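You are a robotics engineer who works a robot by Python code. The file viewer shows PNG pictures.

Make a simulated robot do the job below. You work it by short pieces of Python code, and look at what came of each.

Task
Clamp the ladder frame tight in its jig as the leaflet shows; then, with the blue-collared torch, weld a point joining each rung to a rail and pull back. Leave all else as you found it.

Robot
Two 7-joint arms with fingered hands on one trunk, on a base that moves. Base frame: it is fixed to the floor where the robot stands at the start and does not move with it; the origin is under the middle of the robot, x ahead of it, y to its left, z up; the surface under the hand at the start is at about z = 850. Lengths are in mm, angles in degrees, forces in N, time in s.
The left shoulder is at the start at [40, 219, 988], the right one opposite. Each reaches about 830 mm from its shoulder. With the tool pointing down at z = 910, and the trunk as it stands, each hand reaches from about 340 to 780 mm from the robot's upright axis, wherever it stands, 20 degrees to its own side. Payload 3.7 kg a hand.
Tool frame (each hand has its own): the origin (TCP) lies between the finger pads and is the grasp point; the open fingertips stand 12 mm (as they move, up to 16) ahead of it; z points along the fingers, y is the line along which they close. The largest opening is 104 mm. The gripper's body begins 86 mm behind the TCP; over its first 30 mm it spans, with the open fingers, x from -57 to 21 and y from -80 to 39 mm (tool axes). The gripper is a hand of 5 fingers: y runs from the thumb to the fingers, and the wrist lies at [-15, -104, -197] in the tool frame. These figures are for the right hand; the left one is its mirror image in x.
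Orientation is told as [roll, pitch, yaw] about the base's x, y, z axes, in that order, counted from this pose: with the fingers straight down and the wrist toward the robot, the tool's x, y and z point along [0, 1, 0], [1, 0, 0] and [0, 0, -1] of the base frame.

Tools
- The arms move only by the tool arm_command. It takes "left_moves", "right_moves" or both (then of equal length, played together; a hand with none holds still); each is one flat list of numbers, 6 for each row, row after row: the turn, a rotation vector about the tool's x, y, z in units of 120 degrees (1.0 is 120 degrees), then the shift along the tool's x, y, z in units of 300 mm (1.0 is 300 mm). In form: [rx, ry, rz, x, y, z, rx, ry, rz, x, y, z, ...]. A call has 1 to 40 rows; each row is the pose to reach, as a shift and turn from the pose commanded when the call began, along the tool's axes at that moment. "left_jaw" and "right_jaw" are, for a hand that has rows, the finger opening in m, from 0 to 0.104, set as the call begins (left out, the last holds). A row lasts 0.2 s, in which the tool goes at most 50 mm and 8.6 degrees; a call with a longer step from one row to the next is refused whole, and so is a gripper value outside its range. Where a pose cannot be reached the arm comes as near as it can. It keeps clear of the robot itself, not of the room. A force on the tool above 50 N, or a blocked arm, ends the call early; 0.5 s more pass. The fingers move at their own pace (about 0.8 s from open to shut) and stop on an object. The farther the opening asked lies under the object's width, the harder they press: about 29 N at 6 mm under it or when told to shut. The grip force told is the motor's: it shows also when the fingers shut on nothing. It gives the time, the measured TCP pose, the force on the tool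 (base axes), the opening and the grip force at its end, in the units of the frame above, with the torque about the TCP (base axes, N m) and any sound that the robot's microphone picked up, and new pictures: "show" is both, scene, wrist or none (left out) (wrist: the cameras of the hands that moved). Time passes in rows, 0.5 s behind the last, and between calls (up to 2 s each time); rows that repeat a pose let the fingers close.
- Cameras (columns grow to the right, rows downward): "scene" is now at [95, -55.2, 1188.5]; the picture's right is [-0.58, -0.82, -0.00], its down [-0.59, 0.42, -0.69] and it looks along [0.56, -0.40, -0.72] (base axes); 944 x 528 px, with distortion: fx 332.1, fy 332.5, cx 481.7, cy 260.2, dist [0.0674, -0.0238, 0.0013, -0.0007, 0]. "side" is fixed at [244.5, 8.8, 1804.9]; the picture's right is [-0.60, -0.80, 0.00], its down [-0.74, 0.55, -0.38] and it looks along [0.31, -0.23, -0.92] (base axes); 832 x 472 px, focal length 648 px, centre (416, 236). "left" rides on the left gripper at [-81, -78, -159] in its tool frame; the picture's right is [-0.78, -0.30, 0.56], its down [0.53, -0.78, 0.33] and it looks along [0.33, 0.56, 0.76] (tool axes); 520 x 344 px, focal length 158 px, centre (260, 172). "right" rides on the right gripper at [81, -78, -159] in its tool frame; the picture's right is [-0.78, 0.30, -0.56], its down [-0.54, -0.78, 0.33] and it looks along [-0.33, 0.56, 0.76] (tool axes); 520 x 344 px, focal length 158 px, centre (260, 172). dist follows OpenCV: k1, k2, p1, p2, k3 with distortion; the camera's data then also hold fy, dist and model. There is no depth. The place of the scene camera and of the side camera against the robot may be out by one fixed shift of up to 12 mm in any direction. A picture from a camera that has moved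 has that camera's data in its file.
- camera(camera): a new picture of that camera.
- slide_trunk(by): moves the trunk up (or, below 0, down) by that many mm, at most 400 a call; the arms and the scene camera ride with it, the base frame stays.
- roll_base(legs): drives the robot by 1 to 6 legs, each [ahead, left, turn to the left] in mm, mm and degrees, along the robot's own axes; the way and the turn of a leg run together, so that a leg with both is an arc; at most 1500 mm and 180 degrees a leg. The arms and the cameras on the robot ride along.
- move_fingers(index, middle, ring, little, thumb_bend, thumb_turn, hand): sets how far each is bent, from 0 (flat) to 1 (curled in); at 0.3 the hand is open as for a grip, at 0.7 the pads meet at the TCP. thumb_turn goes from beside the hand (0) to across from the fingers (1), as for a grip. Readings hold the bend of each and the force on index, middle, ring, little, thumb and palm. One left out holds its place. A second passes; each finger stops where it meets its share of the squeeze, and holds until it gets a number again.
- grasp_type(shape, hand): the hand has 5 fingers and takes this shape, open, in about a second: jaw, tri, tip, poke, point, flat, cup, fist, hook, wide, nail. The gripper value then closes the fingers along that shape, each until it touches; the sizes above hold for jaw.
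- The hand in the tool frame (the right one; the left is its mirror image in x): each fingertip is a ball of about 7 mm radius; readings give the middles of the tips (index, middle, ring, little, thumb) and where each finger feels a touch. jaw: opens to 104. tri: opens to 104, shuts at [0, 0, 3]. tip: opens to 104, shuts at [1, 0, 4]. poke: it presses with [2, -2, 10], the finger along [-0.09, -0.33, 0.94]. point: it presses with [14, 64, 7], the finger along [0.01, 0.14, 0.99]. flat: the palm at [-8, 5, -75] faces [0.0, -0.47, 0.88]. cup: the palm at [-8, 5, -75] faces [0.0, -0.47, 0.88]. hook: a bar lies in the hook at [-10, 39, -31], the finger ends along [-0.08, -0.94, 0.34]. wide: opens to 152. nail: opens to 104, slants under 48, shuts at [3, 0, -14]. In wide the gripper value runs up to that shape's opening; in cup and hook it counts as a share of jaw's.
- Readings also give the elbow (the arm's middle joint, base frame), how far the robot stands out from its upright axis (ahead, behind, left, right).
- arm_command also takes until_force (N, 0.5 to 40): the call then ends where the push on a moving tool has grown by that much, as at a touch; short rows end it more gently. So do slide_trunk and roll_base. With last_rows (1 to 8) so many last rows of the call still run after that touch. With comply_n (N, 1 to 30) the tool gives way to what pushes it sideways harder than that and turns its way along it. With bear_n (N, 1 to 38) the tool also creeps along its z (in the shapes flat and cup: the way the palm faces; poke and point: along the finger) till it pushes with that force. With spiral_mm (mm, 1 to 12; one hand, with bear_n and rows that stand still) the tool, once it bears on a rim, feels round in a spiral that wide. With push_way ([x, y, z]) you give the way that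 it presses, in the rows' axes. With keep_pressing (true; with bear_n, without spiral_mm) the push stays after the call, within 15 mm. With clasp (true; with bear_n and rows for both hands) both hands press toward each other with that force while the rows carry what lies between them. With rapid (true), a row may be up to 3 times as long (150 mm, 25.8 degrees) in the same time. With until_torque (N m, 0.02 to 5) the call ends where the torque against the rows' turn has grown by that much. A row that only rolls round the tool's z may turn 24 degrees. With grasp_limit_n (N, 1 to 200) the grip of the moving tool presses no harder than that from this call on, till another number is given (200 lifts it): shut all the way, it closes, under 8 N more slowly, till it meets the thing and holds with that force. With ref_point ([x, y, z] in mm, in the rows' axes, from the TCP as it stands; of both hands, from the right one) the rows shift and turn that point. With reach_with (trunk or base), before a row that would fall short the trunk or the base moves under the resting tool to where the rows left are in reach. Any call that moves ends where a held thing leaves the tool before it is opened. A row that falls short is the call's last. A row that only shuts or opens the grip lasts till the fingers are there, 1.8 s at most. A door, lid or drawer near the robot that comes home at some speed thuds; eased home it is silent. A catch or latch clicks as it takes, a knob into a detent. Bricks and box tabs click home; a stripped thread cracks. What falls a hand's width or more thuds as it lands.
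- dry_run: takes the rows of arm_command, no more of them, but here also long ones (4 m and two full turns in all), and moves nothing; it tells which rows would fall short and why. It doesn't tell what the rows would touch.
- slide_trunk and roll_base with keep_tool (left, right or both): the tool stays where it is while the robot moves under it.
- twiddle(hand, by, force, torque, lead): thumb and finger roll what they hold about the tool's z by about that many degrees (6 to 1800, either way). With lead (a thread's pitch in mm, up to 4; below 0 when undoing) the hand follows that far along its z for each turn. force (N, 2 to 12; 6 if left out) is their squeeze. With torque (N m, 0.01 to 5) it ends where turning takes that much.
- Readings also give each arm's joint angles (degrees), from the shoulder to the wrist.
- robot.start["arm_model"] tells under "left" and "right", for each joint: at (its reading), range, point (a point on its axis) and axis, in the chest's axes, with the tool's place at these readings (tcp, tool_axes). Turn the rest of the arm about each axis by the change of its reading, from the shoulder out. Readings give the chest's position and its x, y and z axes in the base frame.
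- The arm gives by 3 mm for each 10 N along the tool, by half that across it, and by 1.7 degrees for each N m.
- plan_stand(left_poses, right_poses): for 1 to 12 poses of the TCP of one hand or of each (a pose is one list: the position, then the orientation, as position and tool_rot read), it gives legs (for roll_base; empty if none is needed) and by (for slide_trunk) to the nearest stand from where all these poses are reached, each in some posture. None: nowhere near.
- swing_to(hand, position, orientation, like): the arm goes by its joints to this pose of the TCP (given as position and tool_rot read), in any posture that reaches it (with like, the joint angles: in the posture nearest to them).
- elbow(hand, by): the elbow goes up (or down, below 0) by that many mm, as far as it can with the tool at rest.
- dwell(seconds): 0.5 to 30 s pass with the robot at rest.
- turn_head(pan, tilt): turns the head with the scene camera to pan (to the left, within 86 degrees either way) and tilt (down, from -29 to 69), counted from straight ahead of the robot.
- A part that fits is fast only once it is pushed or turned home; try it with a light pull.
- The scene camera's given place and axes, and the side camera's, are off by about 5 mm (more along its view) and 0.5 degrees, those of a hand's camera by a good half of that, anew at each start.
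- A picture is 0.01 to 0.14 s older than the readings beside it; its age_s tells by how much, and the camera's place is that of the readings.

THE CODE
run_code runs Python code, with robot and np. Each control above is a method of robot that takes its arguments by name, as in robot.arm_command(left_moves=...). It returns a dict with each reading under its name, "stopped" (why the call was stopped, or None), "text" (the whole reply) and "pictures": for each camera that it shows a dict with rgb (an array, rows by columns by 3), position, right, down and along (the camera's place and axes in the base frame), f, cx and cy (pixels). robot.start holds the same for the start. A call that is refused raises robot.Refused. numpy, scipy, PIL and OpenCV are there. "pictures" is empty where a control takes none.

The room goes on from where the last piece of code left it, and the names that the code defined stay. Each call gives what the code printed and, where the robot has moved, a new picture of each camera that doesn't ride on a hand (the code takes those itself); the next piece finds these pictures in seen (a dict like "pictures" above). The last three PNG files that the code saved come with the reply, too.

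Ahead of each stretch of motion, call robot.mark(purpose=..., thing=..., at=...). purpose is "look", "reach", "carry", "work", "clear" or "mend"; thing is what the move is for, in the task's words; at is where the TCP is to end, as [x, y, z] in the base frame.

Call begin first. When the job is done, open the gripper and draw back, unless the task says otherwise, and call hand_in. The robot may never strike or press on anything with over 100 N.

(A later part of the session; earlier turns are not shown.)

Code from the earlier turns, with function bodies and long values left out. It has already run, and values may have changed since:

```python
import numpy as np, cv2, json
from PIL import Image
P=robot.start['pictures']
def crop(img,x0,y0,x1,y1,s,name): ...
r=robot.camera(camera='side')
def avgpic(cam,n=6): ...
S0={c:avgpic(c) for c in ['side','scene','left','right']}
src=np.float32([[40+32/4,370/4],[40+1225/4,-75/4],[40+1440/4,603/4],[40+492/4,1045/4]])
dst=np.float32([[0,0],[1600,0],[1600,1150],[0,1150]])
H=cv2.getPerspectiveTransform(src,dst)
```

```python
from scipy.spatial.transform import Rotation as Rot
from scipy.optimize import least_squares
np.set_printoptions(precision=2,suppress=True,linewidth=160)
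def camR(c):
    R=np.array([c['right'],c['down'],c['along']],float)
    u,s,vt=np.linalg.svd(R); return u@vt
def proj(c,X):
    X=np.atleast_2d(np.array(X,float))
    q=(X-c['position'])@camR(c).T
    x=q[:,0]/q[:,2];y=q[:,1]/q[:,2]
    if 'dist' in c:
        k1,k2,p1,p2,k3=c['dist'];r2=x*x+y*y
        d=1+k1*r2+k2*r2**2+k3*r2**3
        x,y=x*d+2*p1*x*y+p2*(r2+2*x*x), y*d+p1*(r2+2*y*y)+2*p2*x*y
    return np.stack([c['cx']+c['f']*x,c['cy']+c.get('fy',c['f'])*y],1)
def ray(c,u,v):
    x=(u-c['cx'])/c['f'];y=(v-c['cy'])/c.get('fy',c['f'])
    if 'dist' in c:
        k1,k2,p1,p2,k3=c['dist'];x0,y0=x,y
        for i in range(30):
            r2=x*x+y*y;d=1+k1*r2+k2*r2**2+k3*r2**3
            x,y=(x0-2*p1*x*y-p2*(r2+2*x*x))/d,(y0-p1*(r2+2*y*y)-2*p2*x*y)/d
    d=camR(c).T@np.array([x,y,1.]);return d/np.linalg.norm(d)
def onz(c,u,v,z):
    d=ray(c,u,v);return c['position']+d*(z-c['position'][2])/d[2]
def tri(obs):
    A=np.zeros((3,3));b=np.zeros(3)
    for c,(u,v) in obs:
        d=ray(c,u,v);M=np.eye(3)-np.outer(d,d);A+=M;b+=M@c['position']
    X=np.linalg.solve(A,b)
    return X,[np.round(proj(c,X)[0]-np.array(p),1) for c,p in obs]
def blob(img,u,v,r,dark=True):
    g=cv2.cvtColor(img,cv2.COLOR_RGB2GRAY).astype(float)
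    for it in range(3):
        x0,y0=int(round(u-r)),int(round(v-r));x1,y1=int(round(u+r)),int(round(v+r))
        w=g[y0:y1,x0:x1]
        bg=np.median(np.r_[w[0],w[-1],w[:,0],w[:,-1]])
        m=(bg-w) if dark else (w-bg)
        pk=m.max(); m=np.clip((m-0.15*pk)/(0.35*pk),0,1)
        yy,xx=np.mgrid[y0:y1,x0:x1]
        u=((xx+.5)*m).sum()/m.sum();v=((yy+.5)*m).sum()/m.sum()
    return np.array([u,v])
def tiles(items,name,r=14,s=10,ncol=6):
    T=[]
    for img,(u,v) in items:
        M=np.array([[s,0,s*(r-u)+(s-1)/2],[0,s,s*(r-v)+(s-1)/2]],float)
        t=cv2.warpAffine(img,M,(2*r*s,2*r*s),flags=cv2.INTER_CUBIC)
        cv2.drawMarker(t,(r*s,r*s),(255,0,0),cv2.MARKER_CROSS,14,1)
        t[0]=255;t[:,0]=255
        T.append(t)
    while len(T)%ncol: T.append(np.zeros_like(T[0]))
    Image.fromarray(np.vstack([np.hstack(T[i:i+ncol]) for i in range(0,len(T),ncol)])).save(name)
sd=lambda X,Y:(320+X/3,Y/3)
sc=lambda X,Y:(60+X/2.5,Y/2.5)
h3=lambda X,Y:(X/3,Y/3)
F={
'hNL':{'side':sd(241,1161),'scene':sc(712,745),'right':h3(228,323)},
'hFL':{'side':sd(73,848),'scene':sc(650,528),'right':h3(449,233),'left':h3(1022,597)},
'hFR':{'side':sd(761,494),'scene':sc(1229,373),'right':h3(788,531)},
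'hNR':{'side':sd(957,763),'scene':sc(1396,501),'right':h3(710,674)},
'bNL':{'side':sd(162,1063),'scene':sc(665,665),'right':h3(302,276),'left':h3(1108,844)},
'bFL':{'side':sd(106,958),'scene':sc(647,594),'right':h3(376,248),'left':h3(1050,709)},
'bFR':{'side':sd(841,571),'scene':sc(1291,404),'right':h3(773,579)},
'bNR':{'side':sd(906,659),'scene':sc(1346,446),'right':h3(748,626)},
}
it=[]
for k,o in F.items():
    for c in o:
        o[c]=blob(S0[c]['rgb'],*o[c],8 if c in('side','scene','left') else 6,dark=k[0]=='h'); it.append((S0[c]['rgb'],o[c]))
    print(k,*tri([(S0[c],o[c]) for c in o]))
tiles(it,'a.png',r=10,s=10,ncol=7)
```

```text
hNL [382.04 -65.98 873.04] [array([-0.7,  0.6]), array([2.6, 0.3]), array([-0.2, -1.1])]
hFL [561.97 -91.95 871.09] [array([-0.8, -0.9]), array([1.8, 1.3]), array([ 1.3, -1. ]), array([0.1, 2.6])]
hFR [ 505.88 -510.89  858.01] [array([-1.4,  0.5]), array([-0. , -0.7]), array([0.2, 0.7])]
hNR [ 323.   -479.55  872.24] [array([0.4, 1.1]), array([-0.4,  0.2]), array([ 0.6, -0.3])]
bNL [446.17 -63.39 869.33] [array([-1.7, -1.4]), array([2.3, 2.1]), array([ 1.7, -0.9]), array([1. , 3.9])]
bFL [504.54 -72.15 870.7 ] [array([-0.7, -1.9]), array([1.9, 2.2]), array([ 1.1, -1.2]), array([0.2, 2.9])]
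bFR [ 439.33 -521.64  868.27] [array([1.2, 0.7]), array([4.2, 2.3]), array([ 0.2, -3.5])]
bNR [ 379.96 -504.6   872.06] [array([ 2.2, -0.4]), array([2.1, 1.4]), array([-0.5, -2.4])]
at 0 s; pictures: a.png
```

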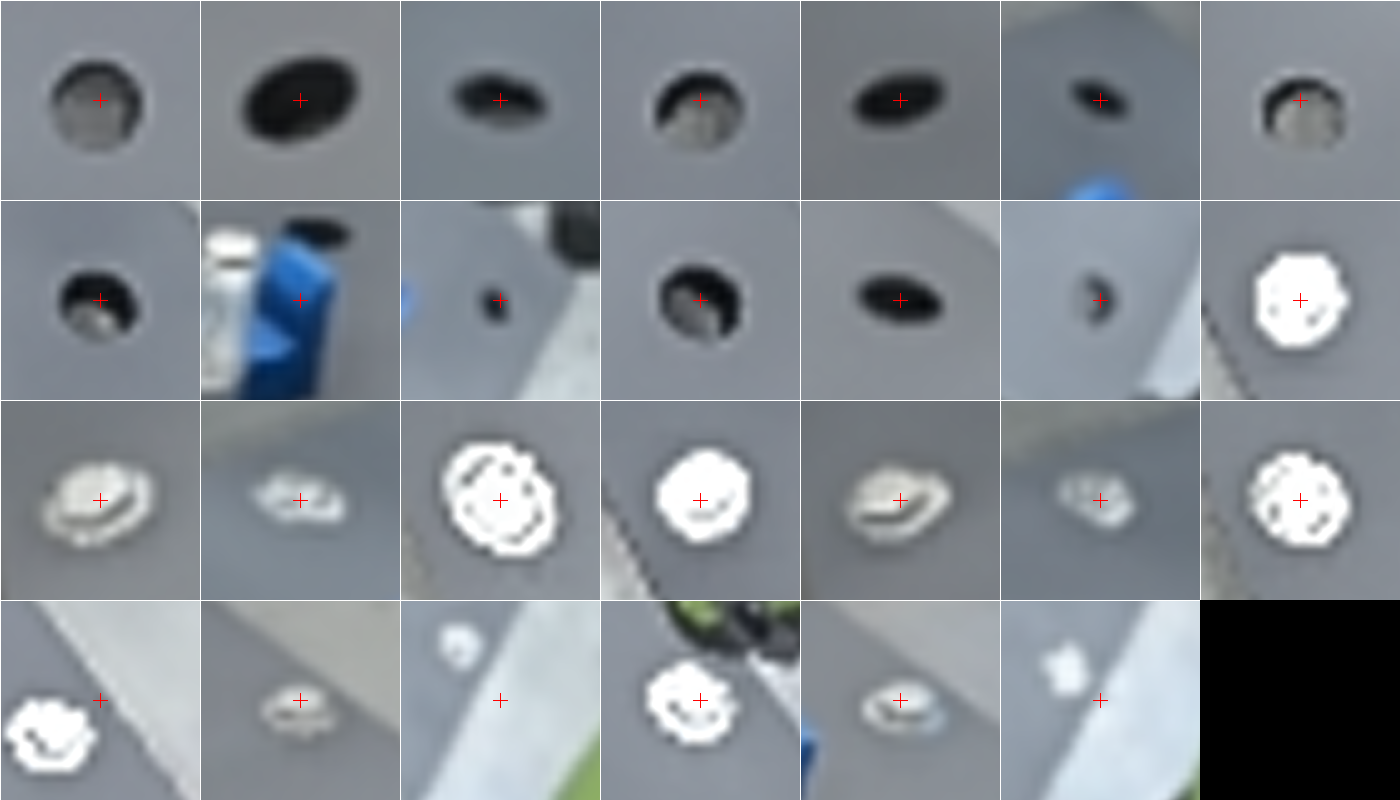

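```python
adj={'hNL':{'side':(-.3,.6),'scene':(0,0),'right':(0,.2)},
'hFL':{'side':(-.1,1.2),'scene':(-.2,0),'right':(0,0),'left':(.3,1.4)},
'hFR':{'side':(-.2,.5),'scene':(1.5,-6.7),'right':(-.6,.5)},
'hNR':{'side':(0,.2),'scene':(0,-.1),'right':(-.6,0)},
'bNL':{'side':(-.1,0),'scene':(-.1,.2),'right':(-.1,-.2),'left':(0,-.1)},
'bFL':{'side':(.3,-.4),'scene':(-.2,0),'right':(-.5,-.2),'left':(0,-.1)},
'bFR':{'side':(-5,3.6),'scene':(-.2,1.0),'right':(-4,-5.3)},
'bNR':{'side':(-.9,.3),'scene':(.3,.8),'right':(-3.4,-3.1)}}
for k in adj:
    for c in adj[k]: F[k][c]=F[k][c]+np.array(adj[k][c])
def zoom(img,x0,y0,x1,y1,s,name,step=10,pts=None,lines=None):
    c=cv2.resize(img[y0:y1,x0:x1],None,fx=s,fy=s,interpolation=cv2.INTER_CUBIC).copy()
    for x in range(-(-x0//step)*step,x1,step):
        X=int((x-x0)*s);cv2.line(c,(X,0),(X,8),(255,255,0),1);cv2.putText(c,str(x),(X+2,20),0,.4,(255,255,0),1)
    for y in range(-(-y0//step)*step,y1,step):
        Y=int((y-y0)*s);cv2.line(c,(0,Y),(8,Y),(255,255,0),1);cv2.putText(c,str(y),(10,Y+4),0,.4,(255,255,0),1)
    if pts is not None:
        for u,v in pts: cv2.drawMarker(c,(int(round((u-x0)*s-.5)),int(round((v-y0)*s-.5))),(255,0,0),cv2.MARKER_CROSS,10,1)
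    if lines is not None:
        for L in lines:
            q=np.clip((np.array(L)-[x0,y0])*s-.5,-1e5,1e5)
            cv2.polylines(c,[np.round(q*16).astype(np.int32)],False,(255,0,0),1,cv2.LINE_AA,4)
    if name: Image.fromarray(c).save(name)
    return c
zoom(S0['side']['rgb'],550,0,832,220,5,'a.png',20)
zoom(S0['scene']['rgb'],530,60,810,200,5,'b.png',20)
zoom(S0['scene']['rgb'],530,210,760,410,6,'c.png',20)
```

```text
at 0 s; pictures: a.png, b.png, c.png
```

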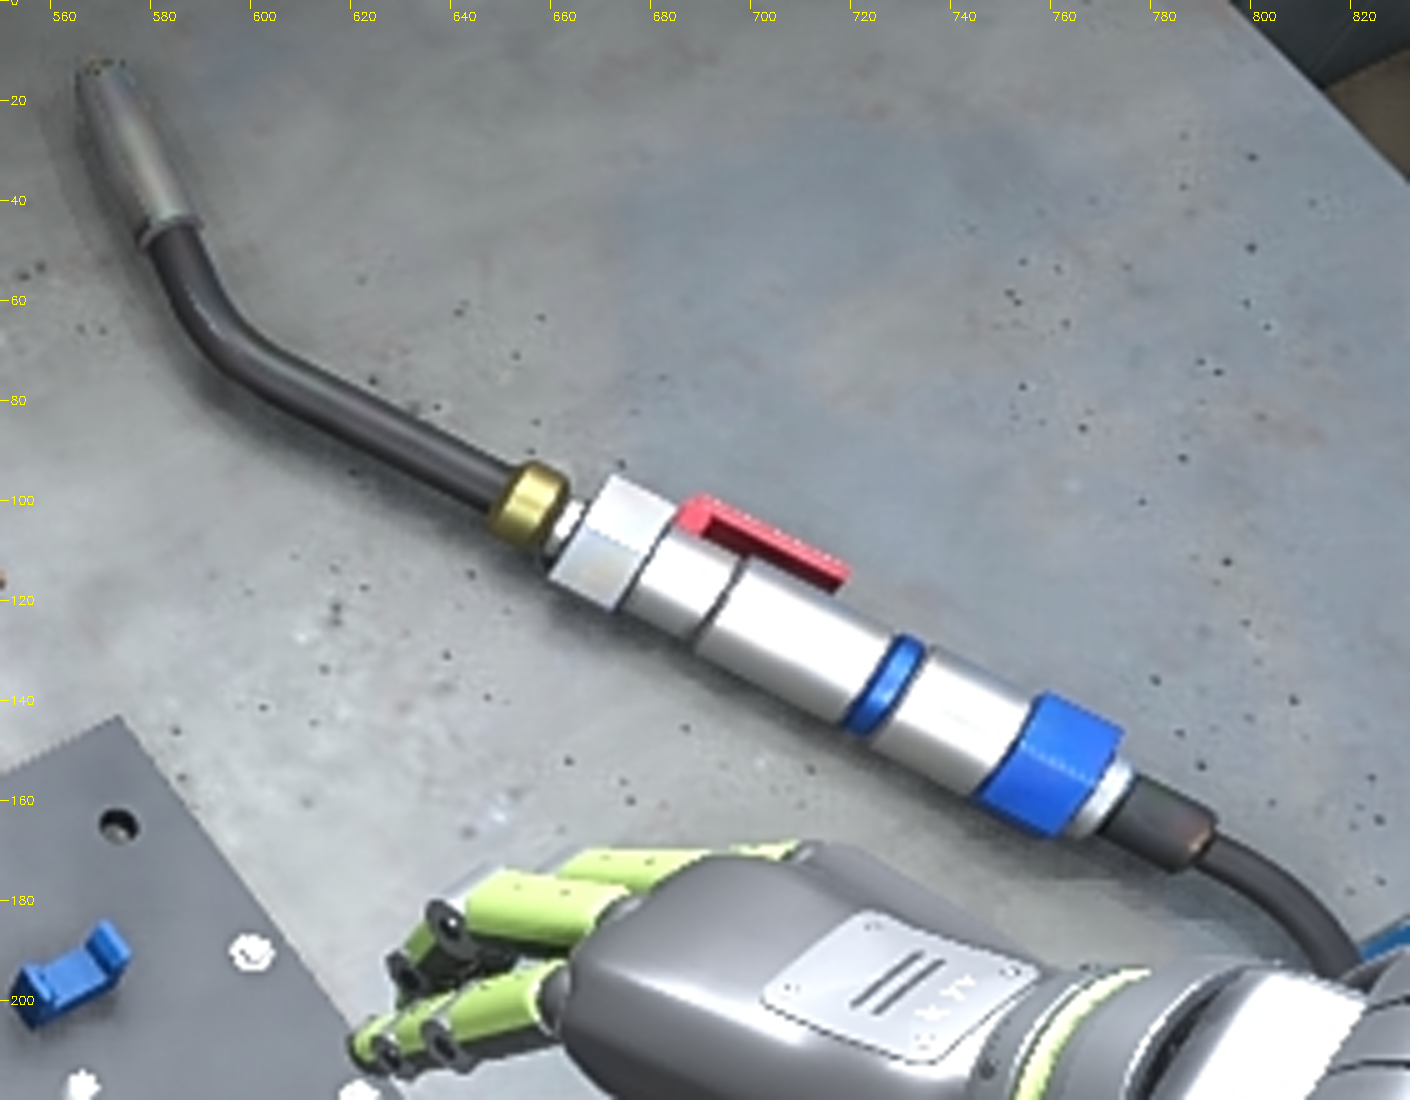

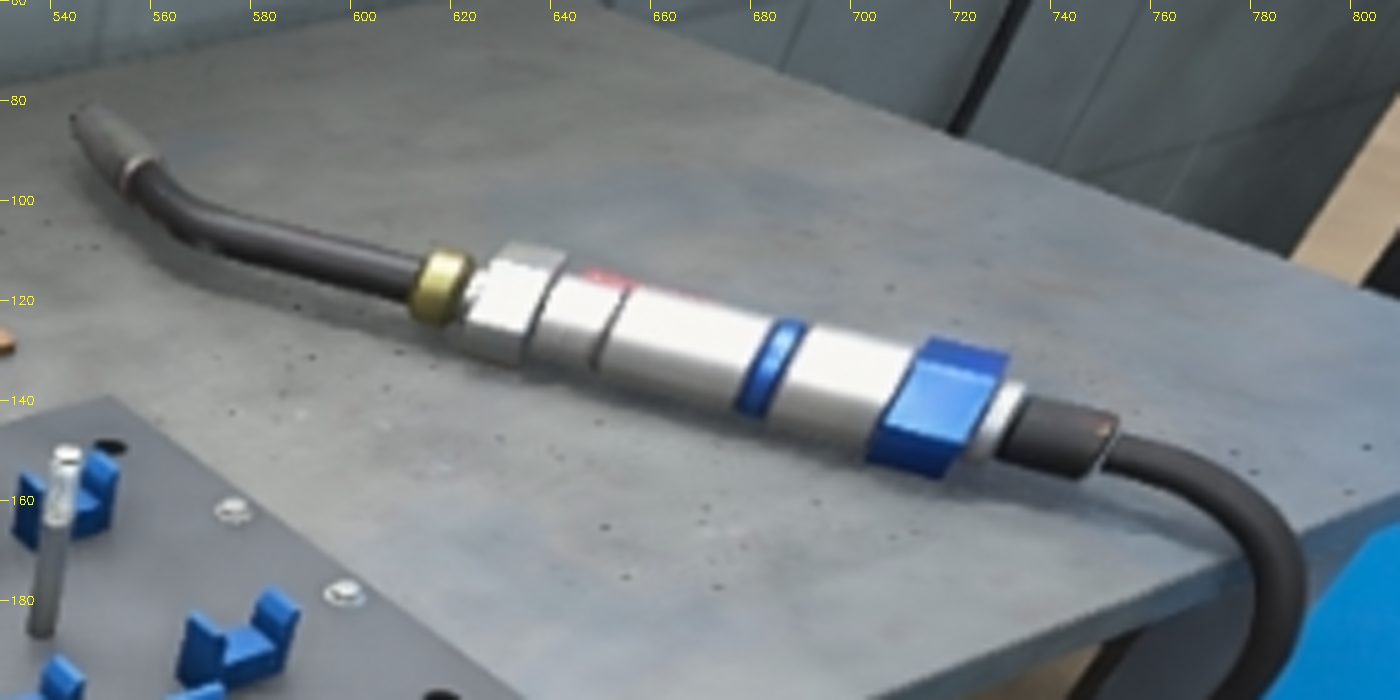

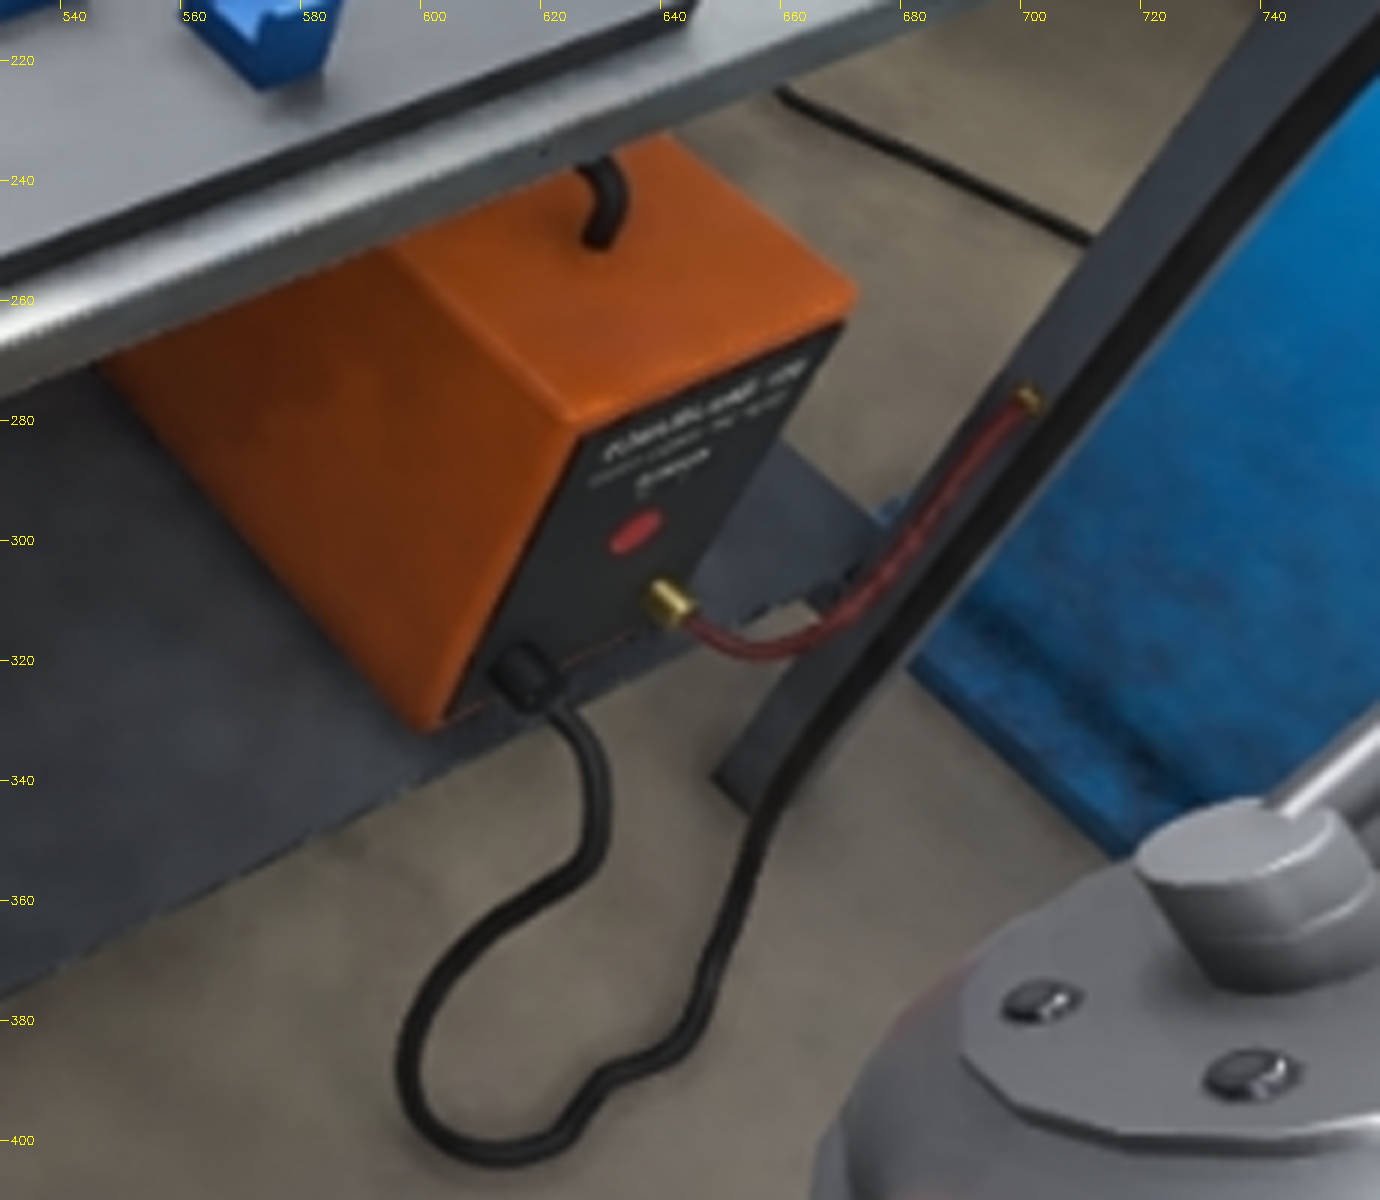

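```python
zoom(S0['side']['rgb'],310,215,520,425,7,'a.png',10)
zoom(S0['scene']['rgb'],290,165,480,340,8,'b.png',10)
zoom(S0['left']['rgb'],310,0,520,344,4,'c.png',10)
```

```text
at 0 s; pictures: a.png, b.png, c.png
```

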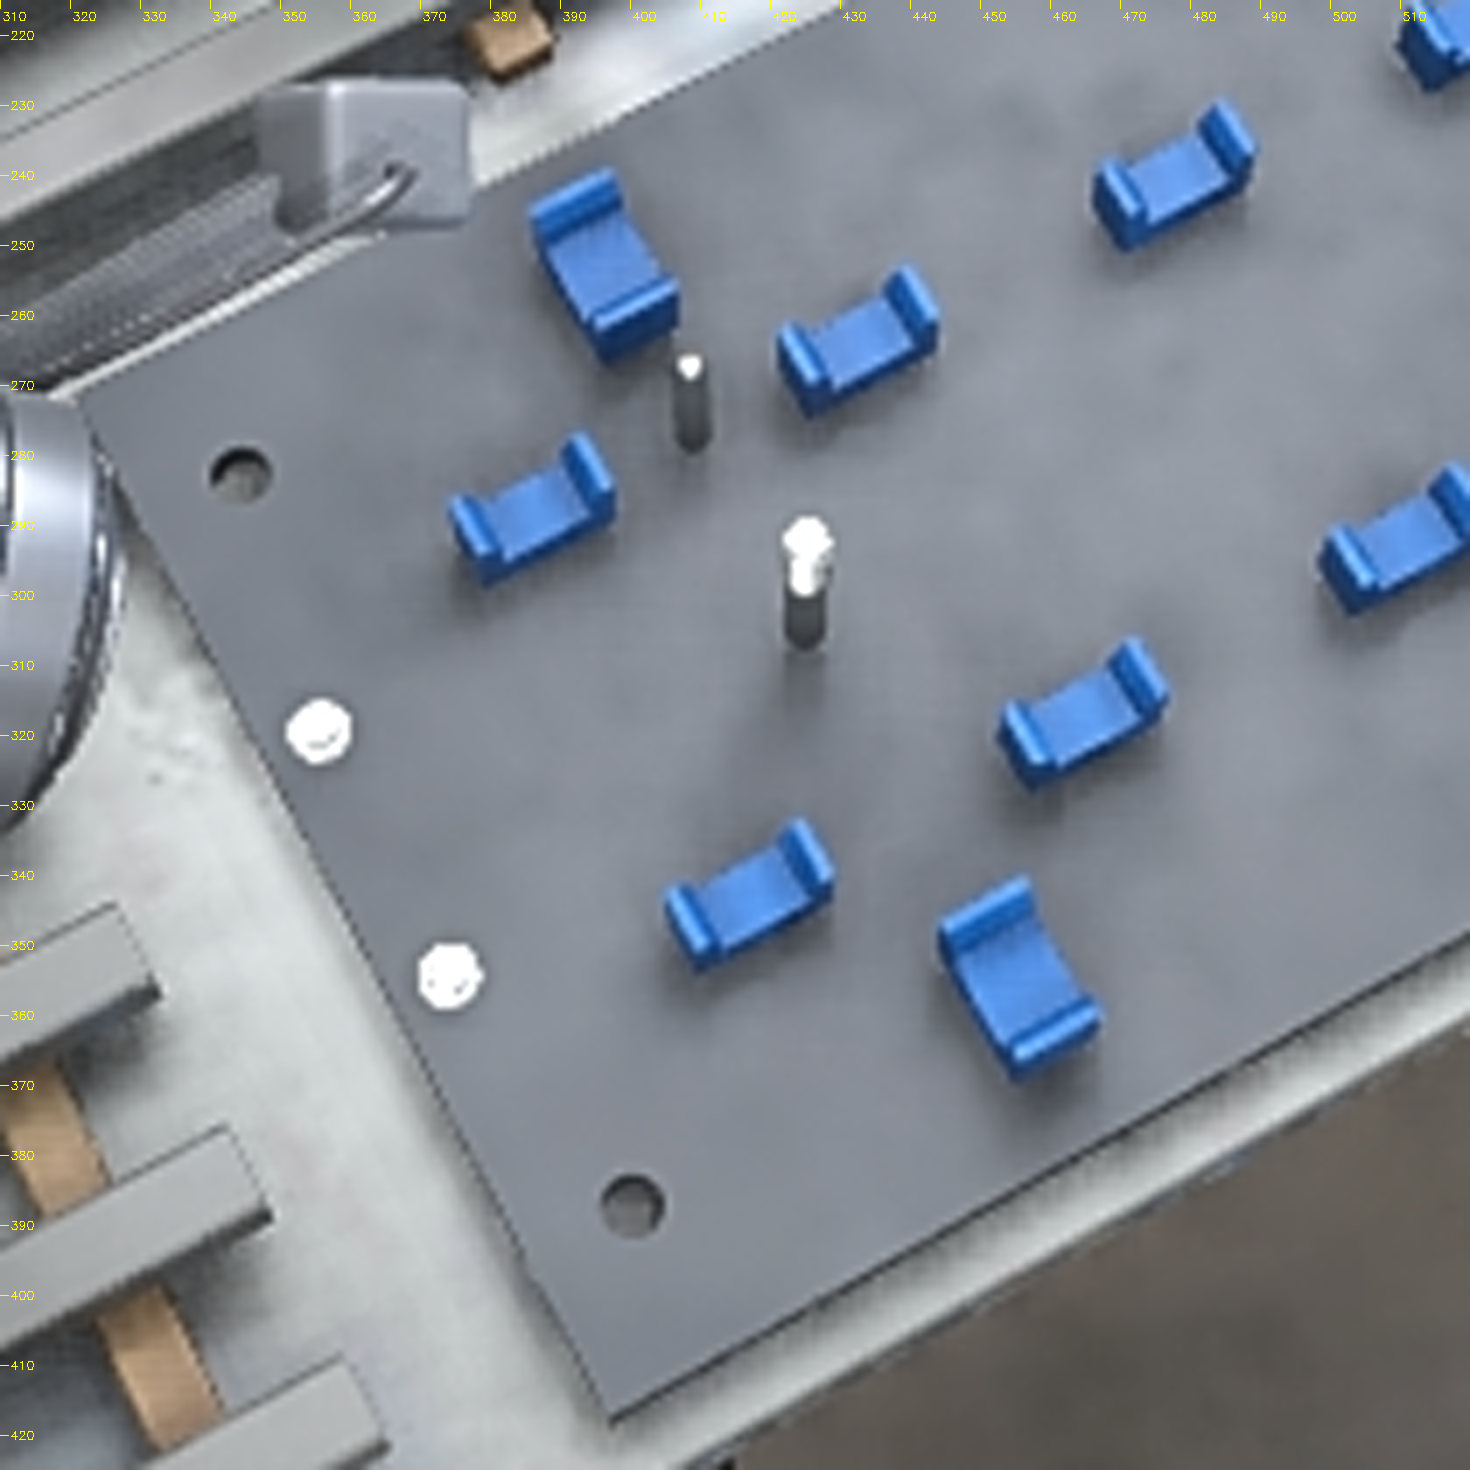

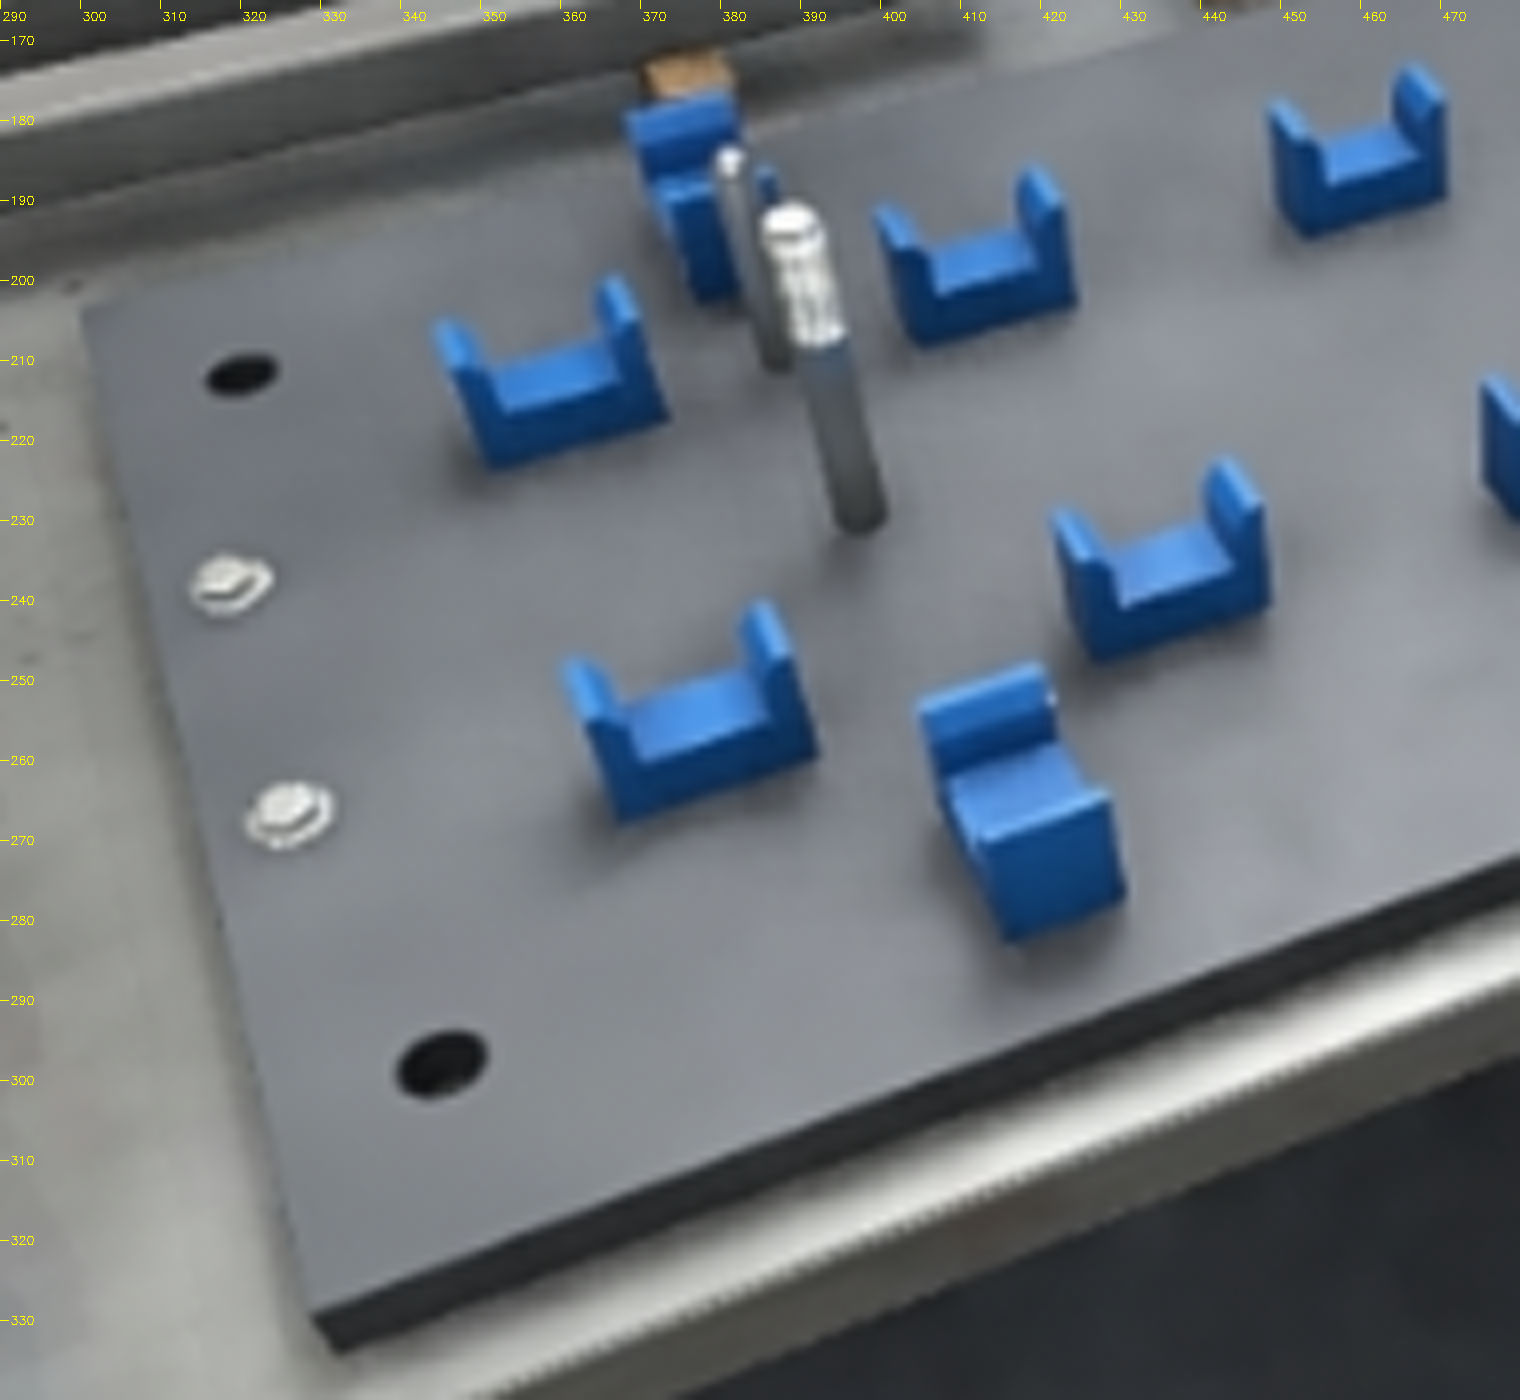

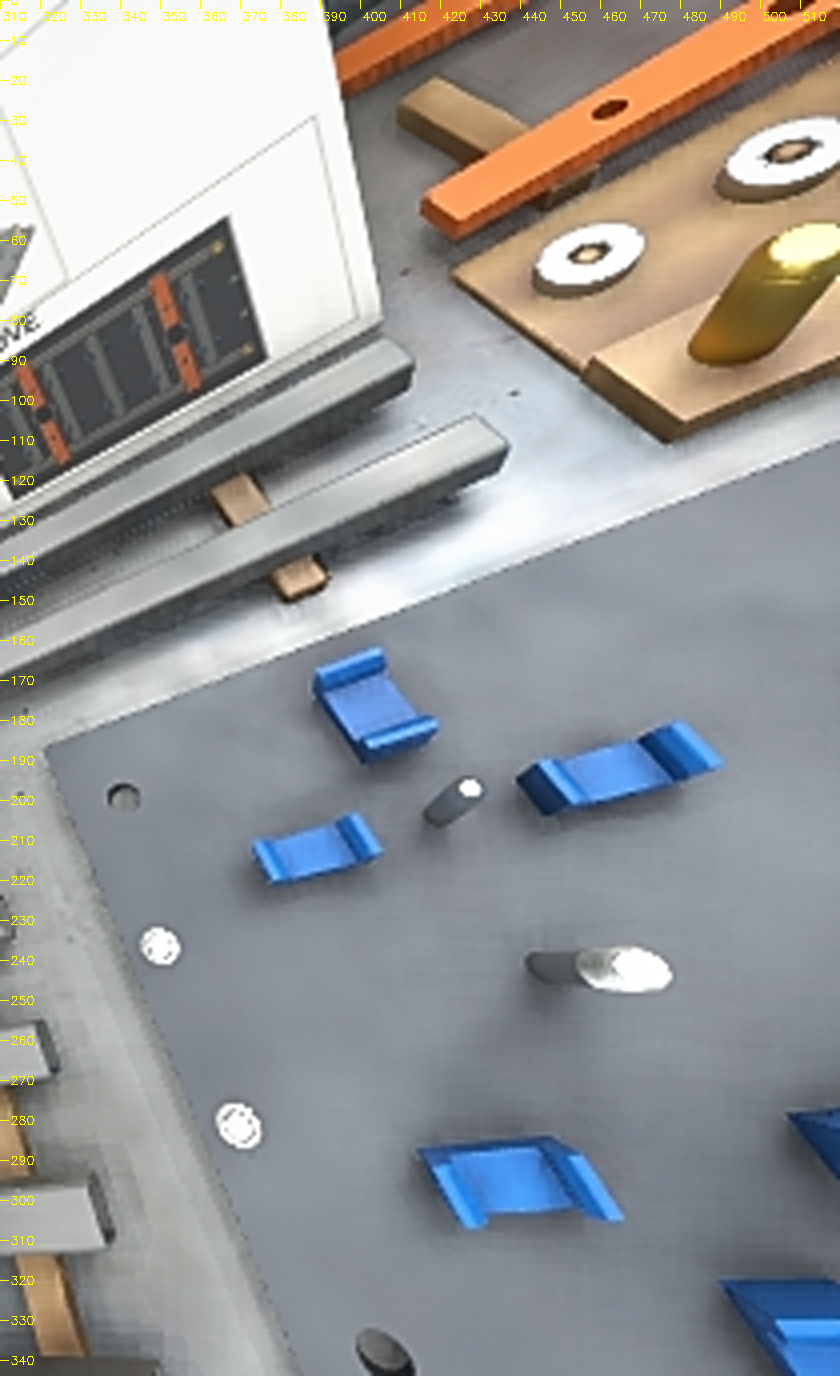

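```python
zoom(S0['side']['rgb'],490,135,675,305,8,'a.png',10)
zoom(S0['scene']['rgb'],470,130,655,235,8,'b.png',10)
zoom(S0['scene']['rgb'],400,80,545,175,10,'c.png',10)
```

```text
at 0 s; pictures: a.png, b.png, c.png
```

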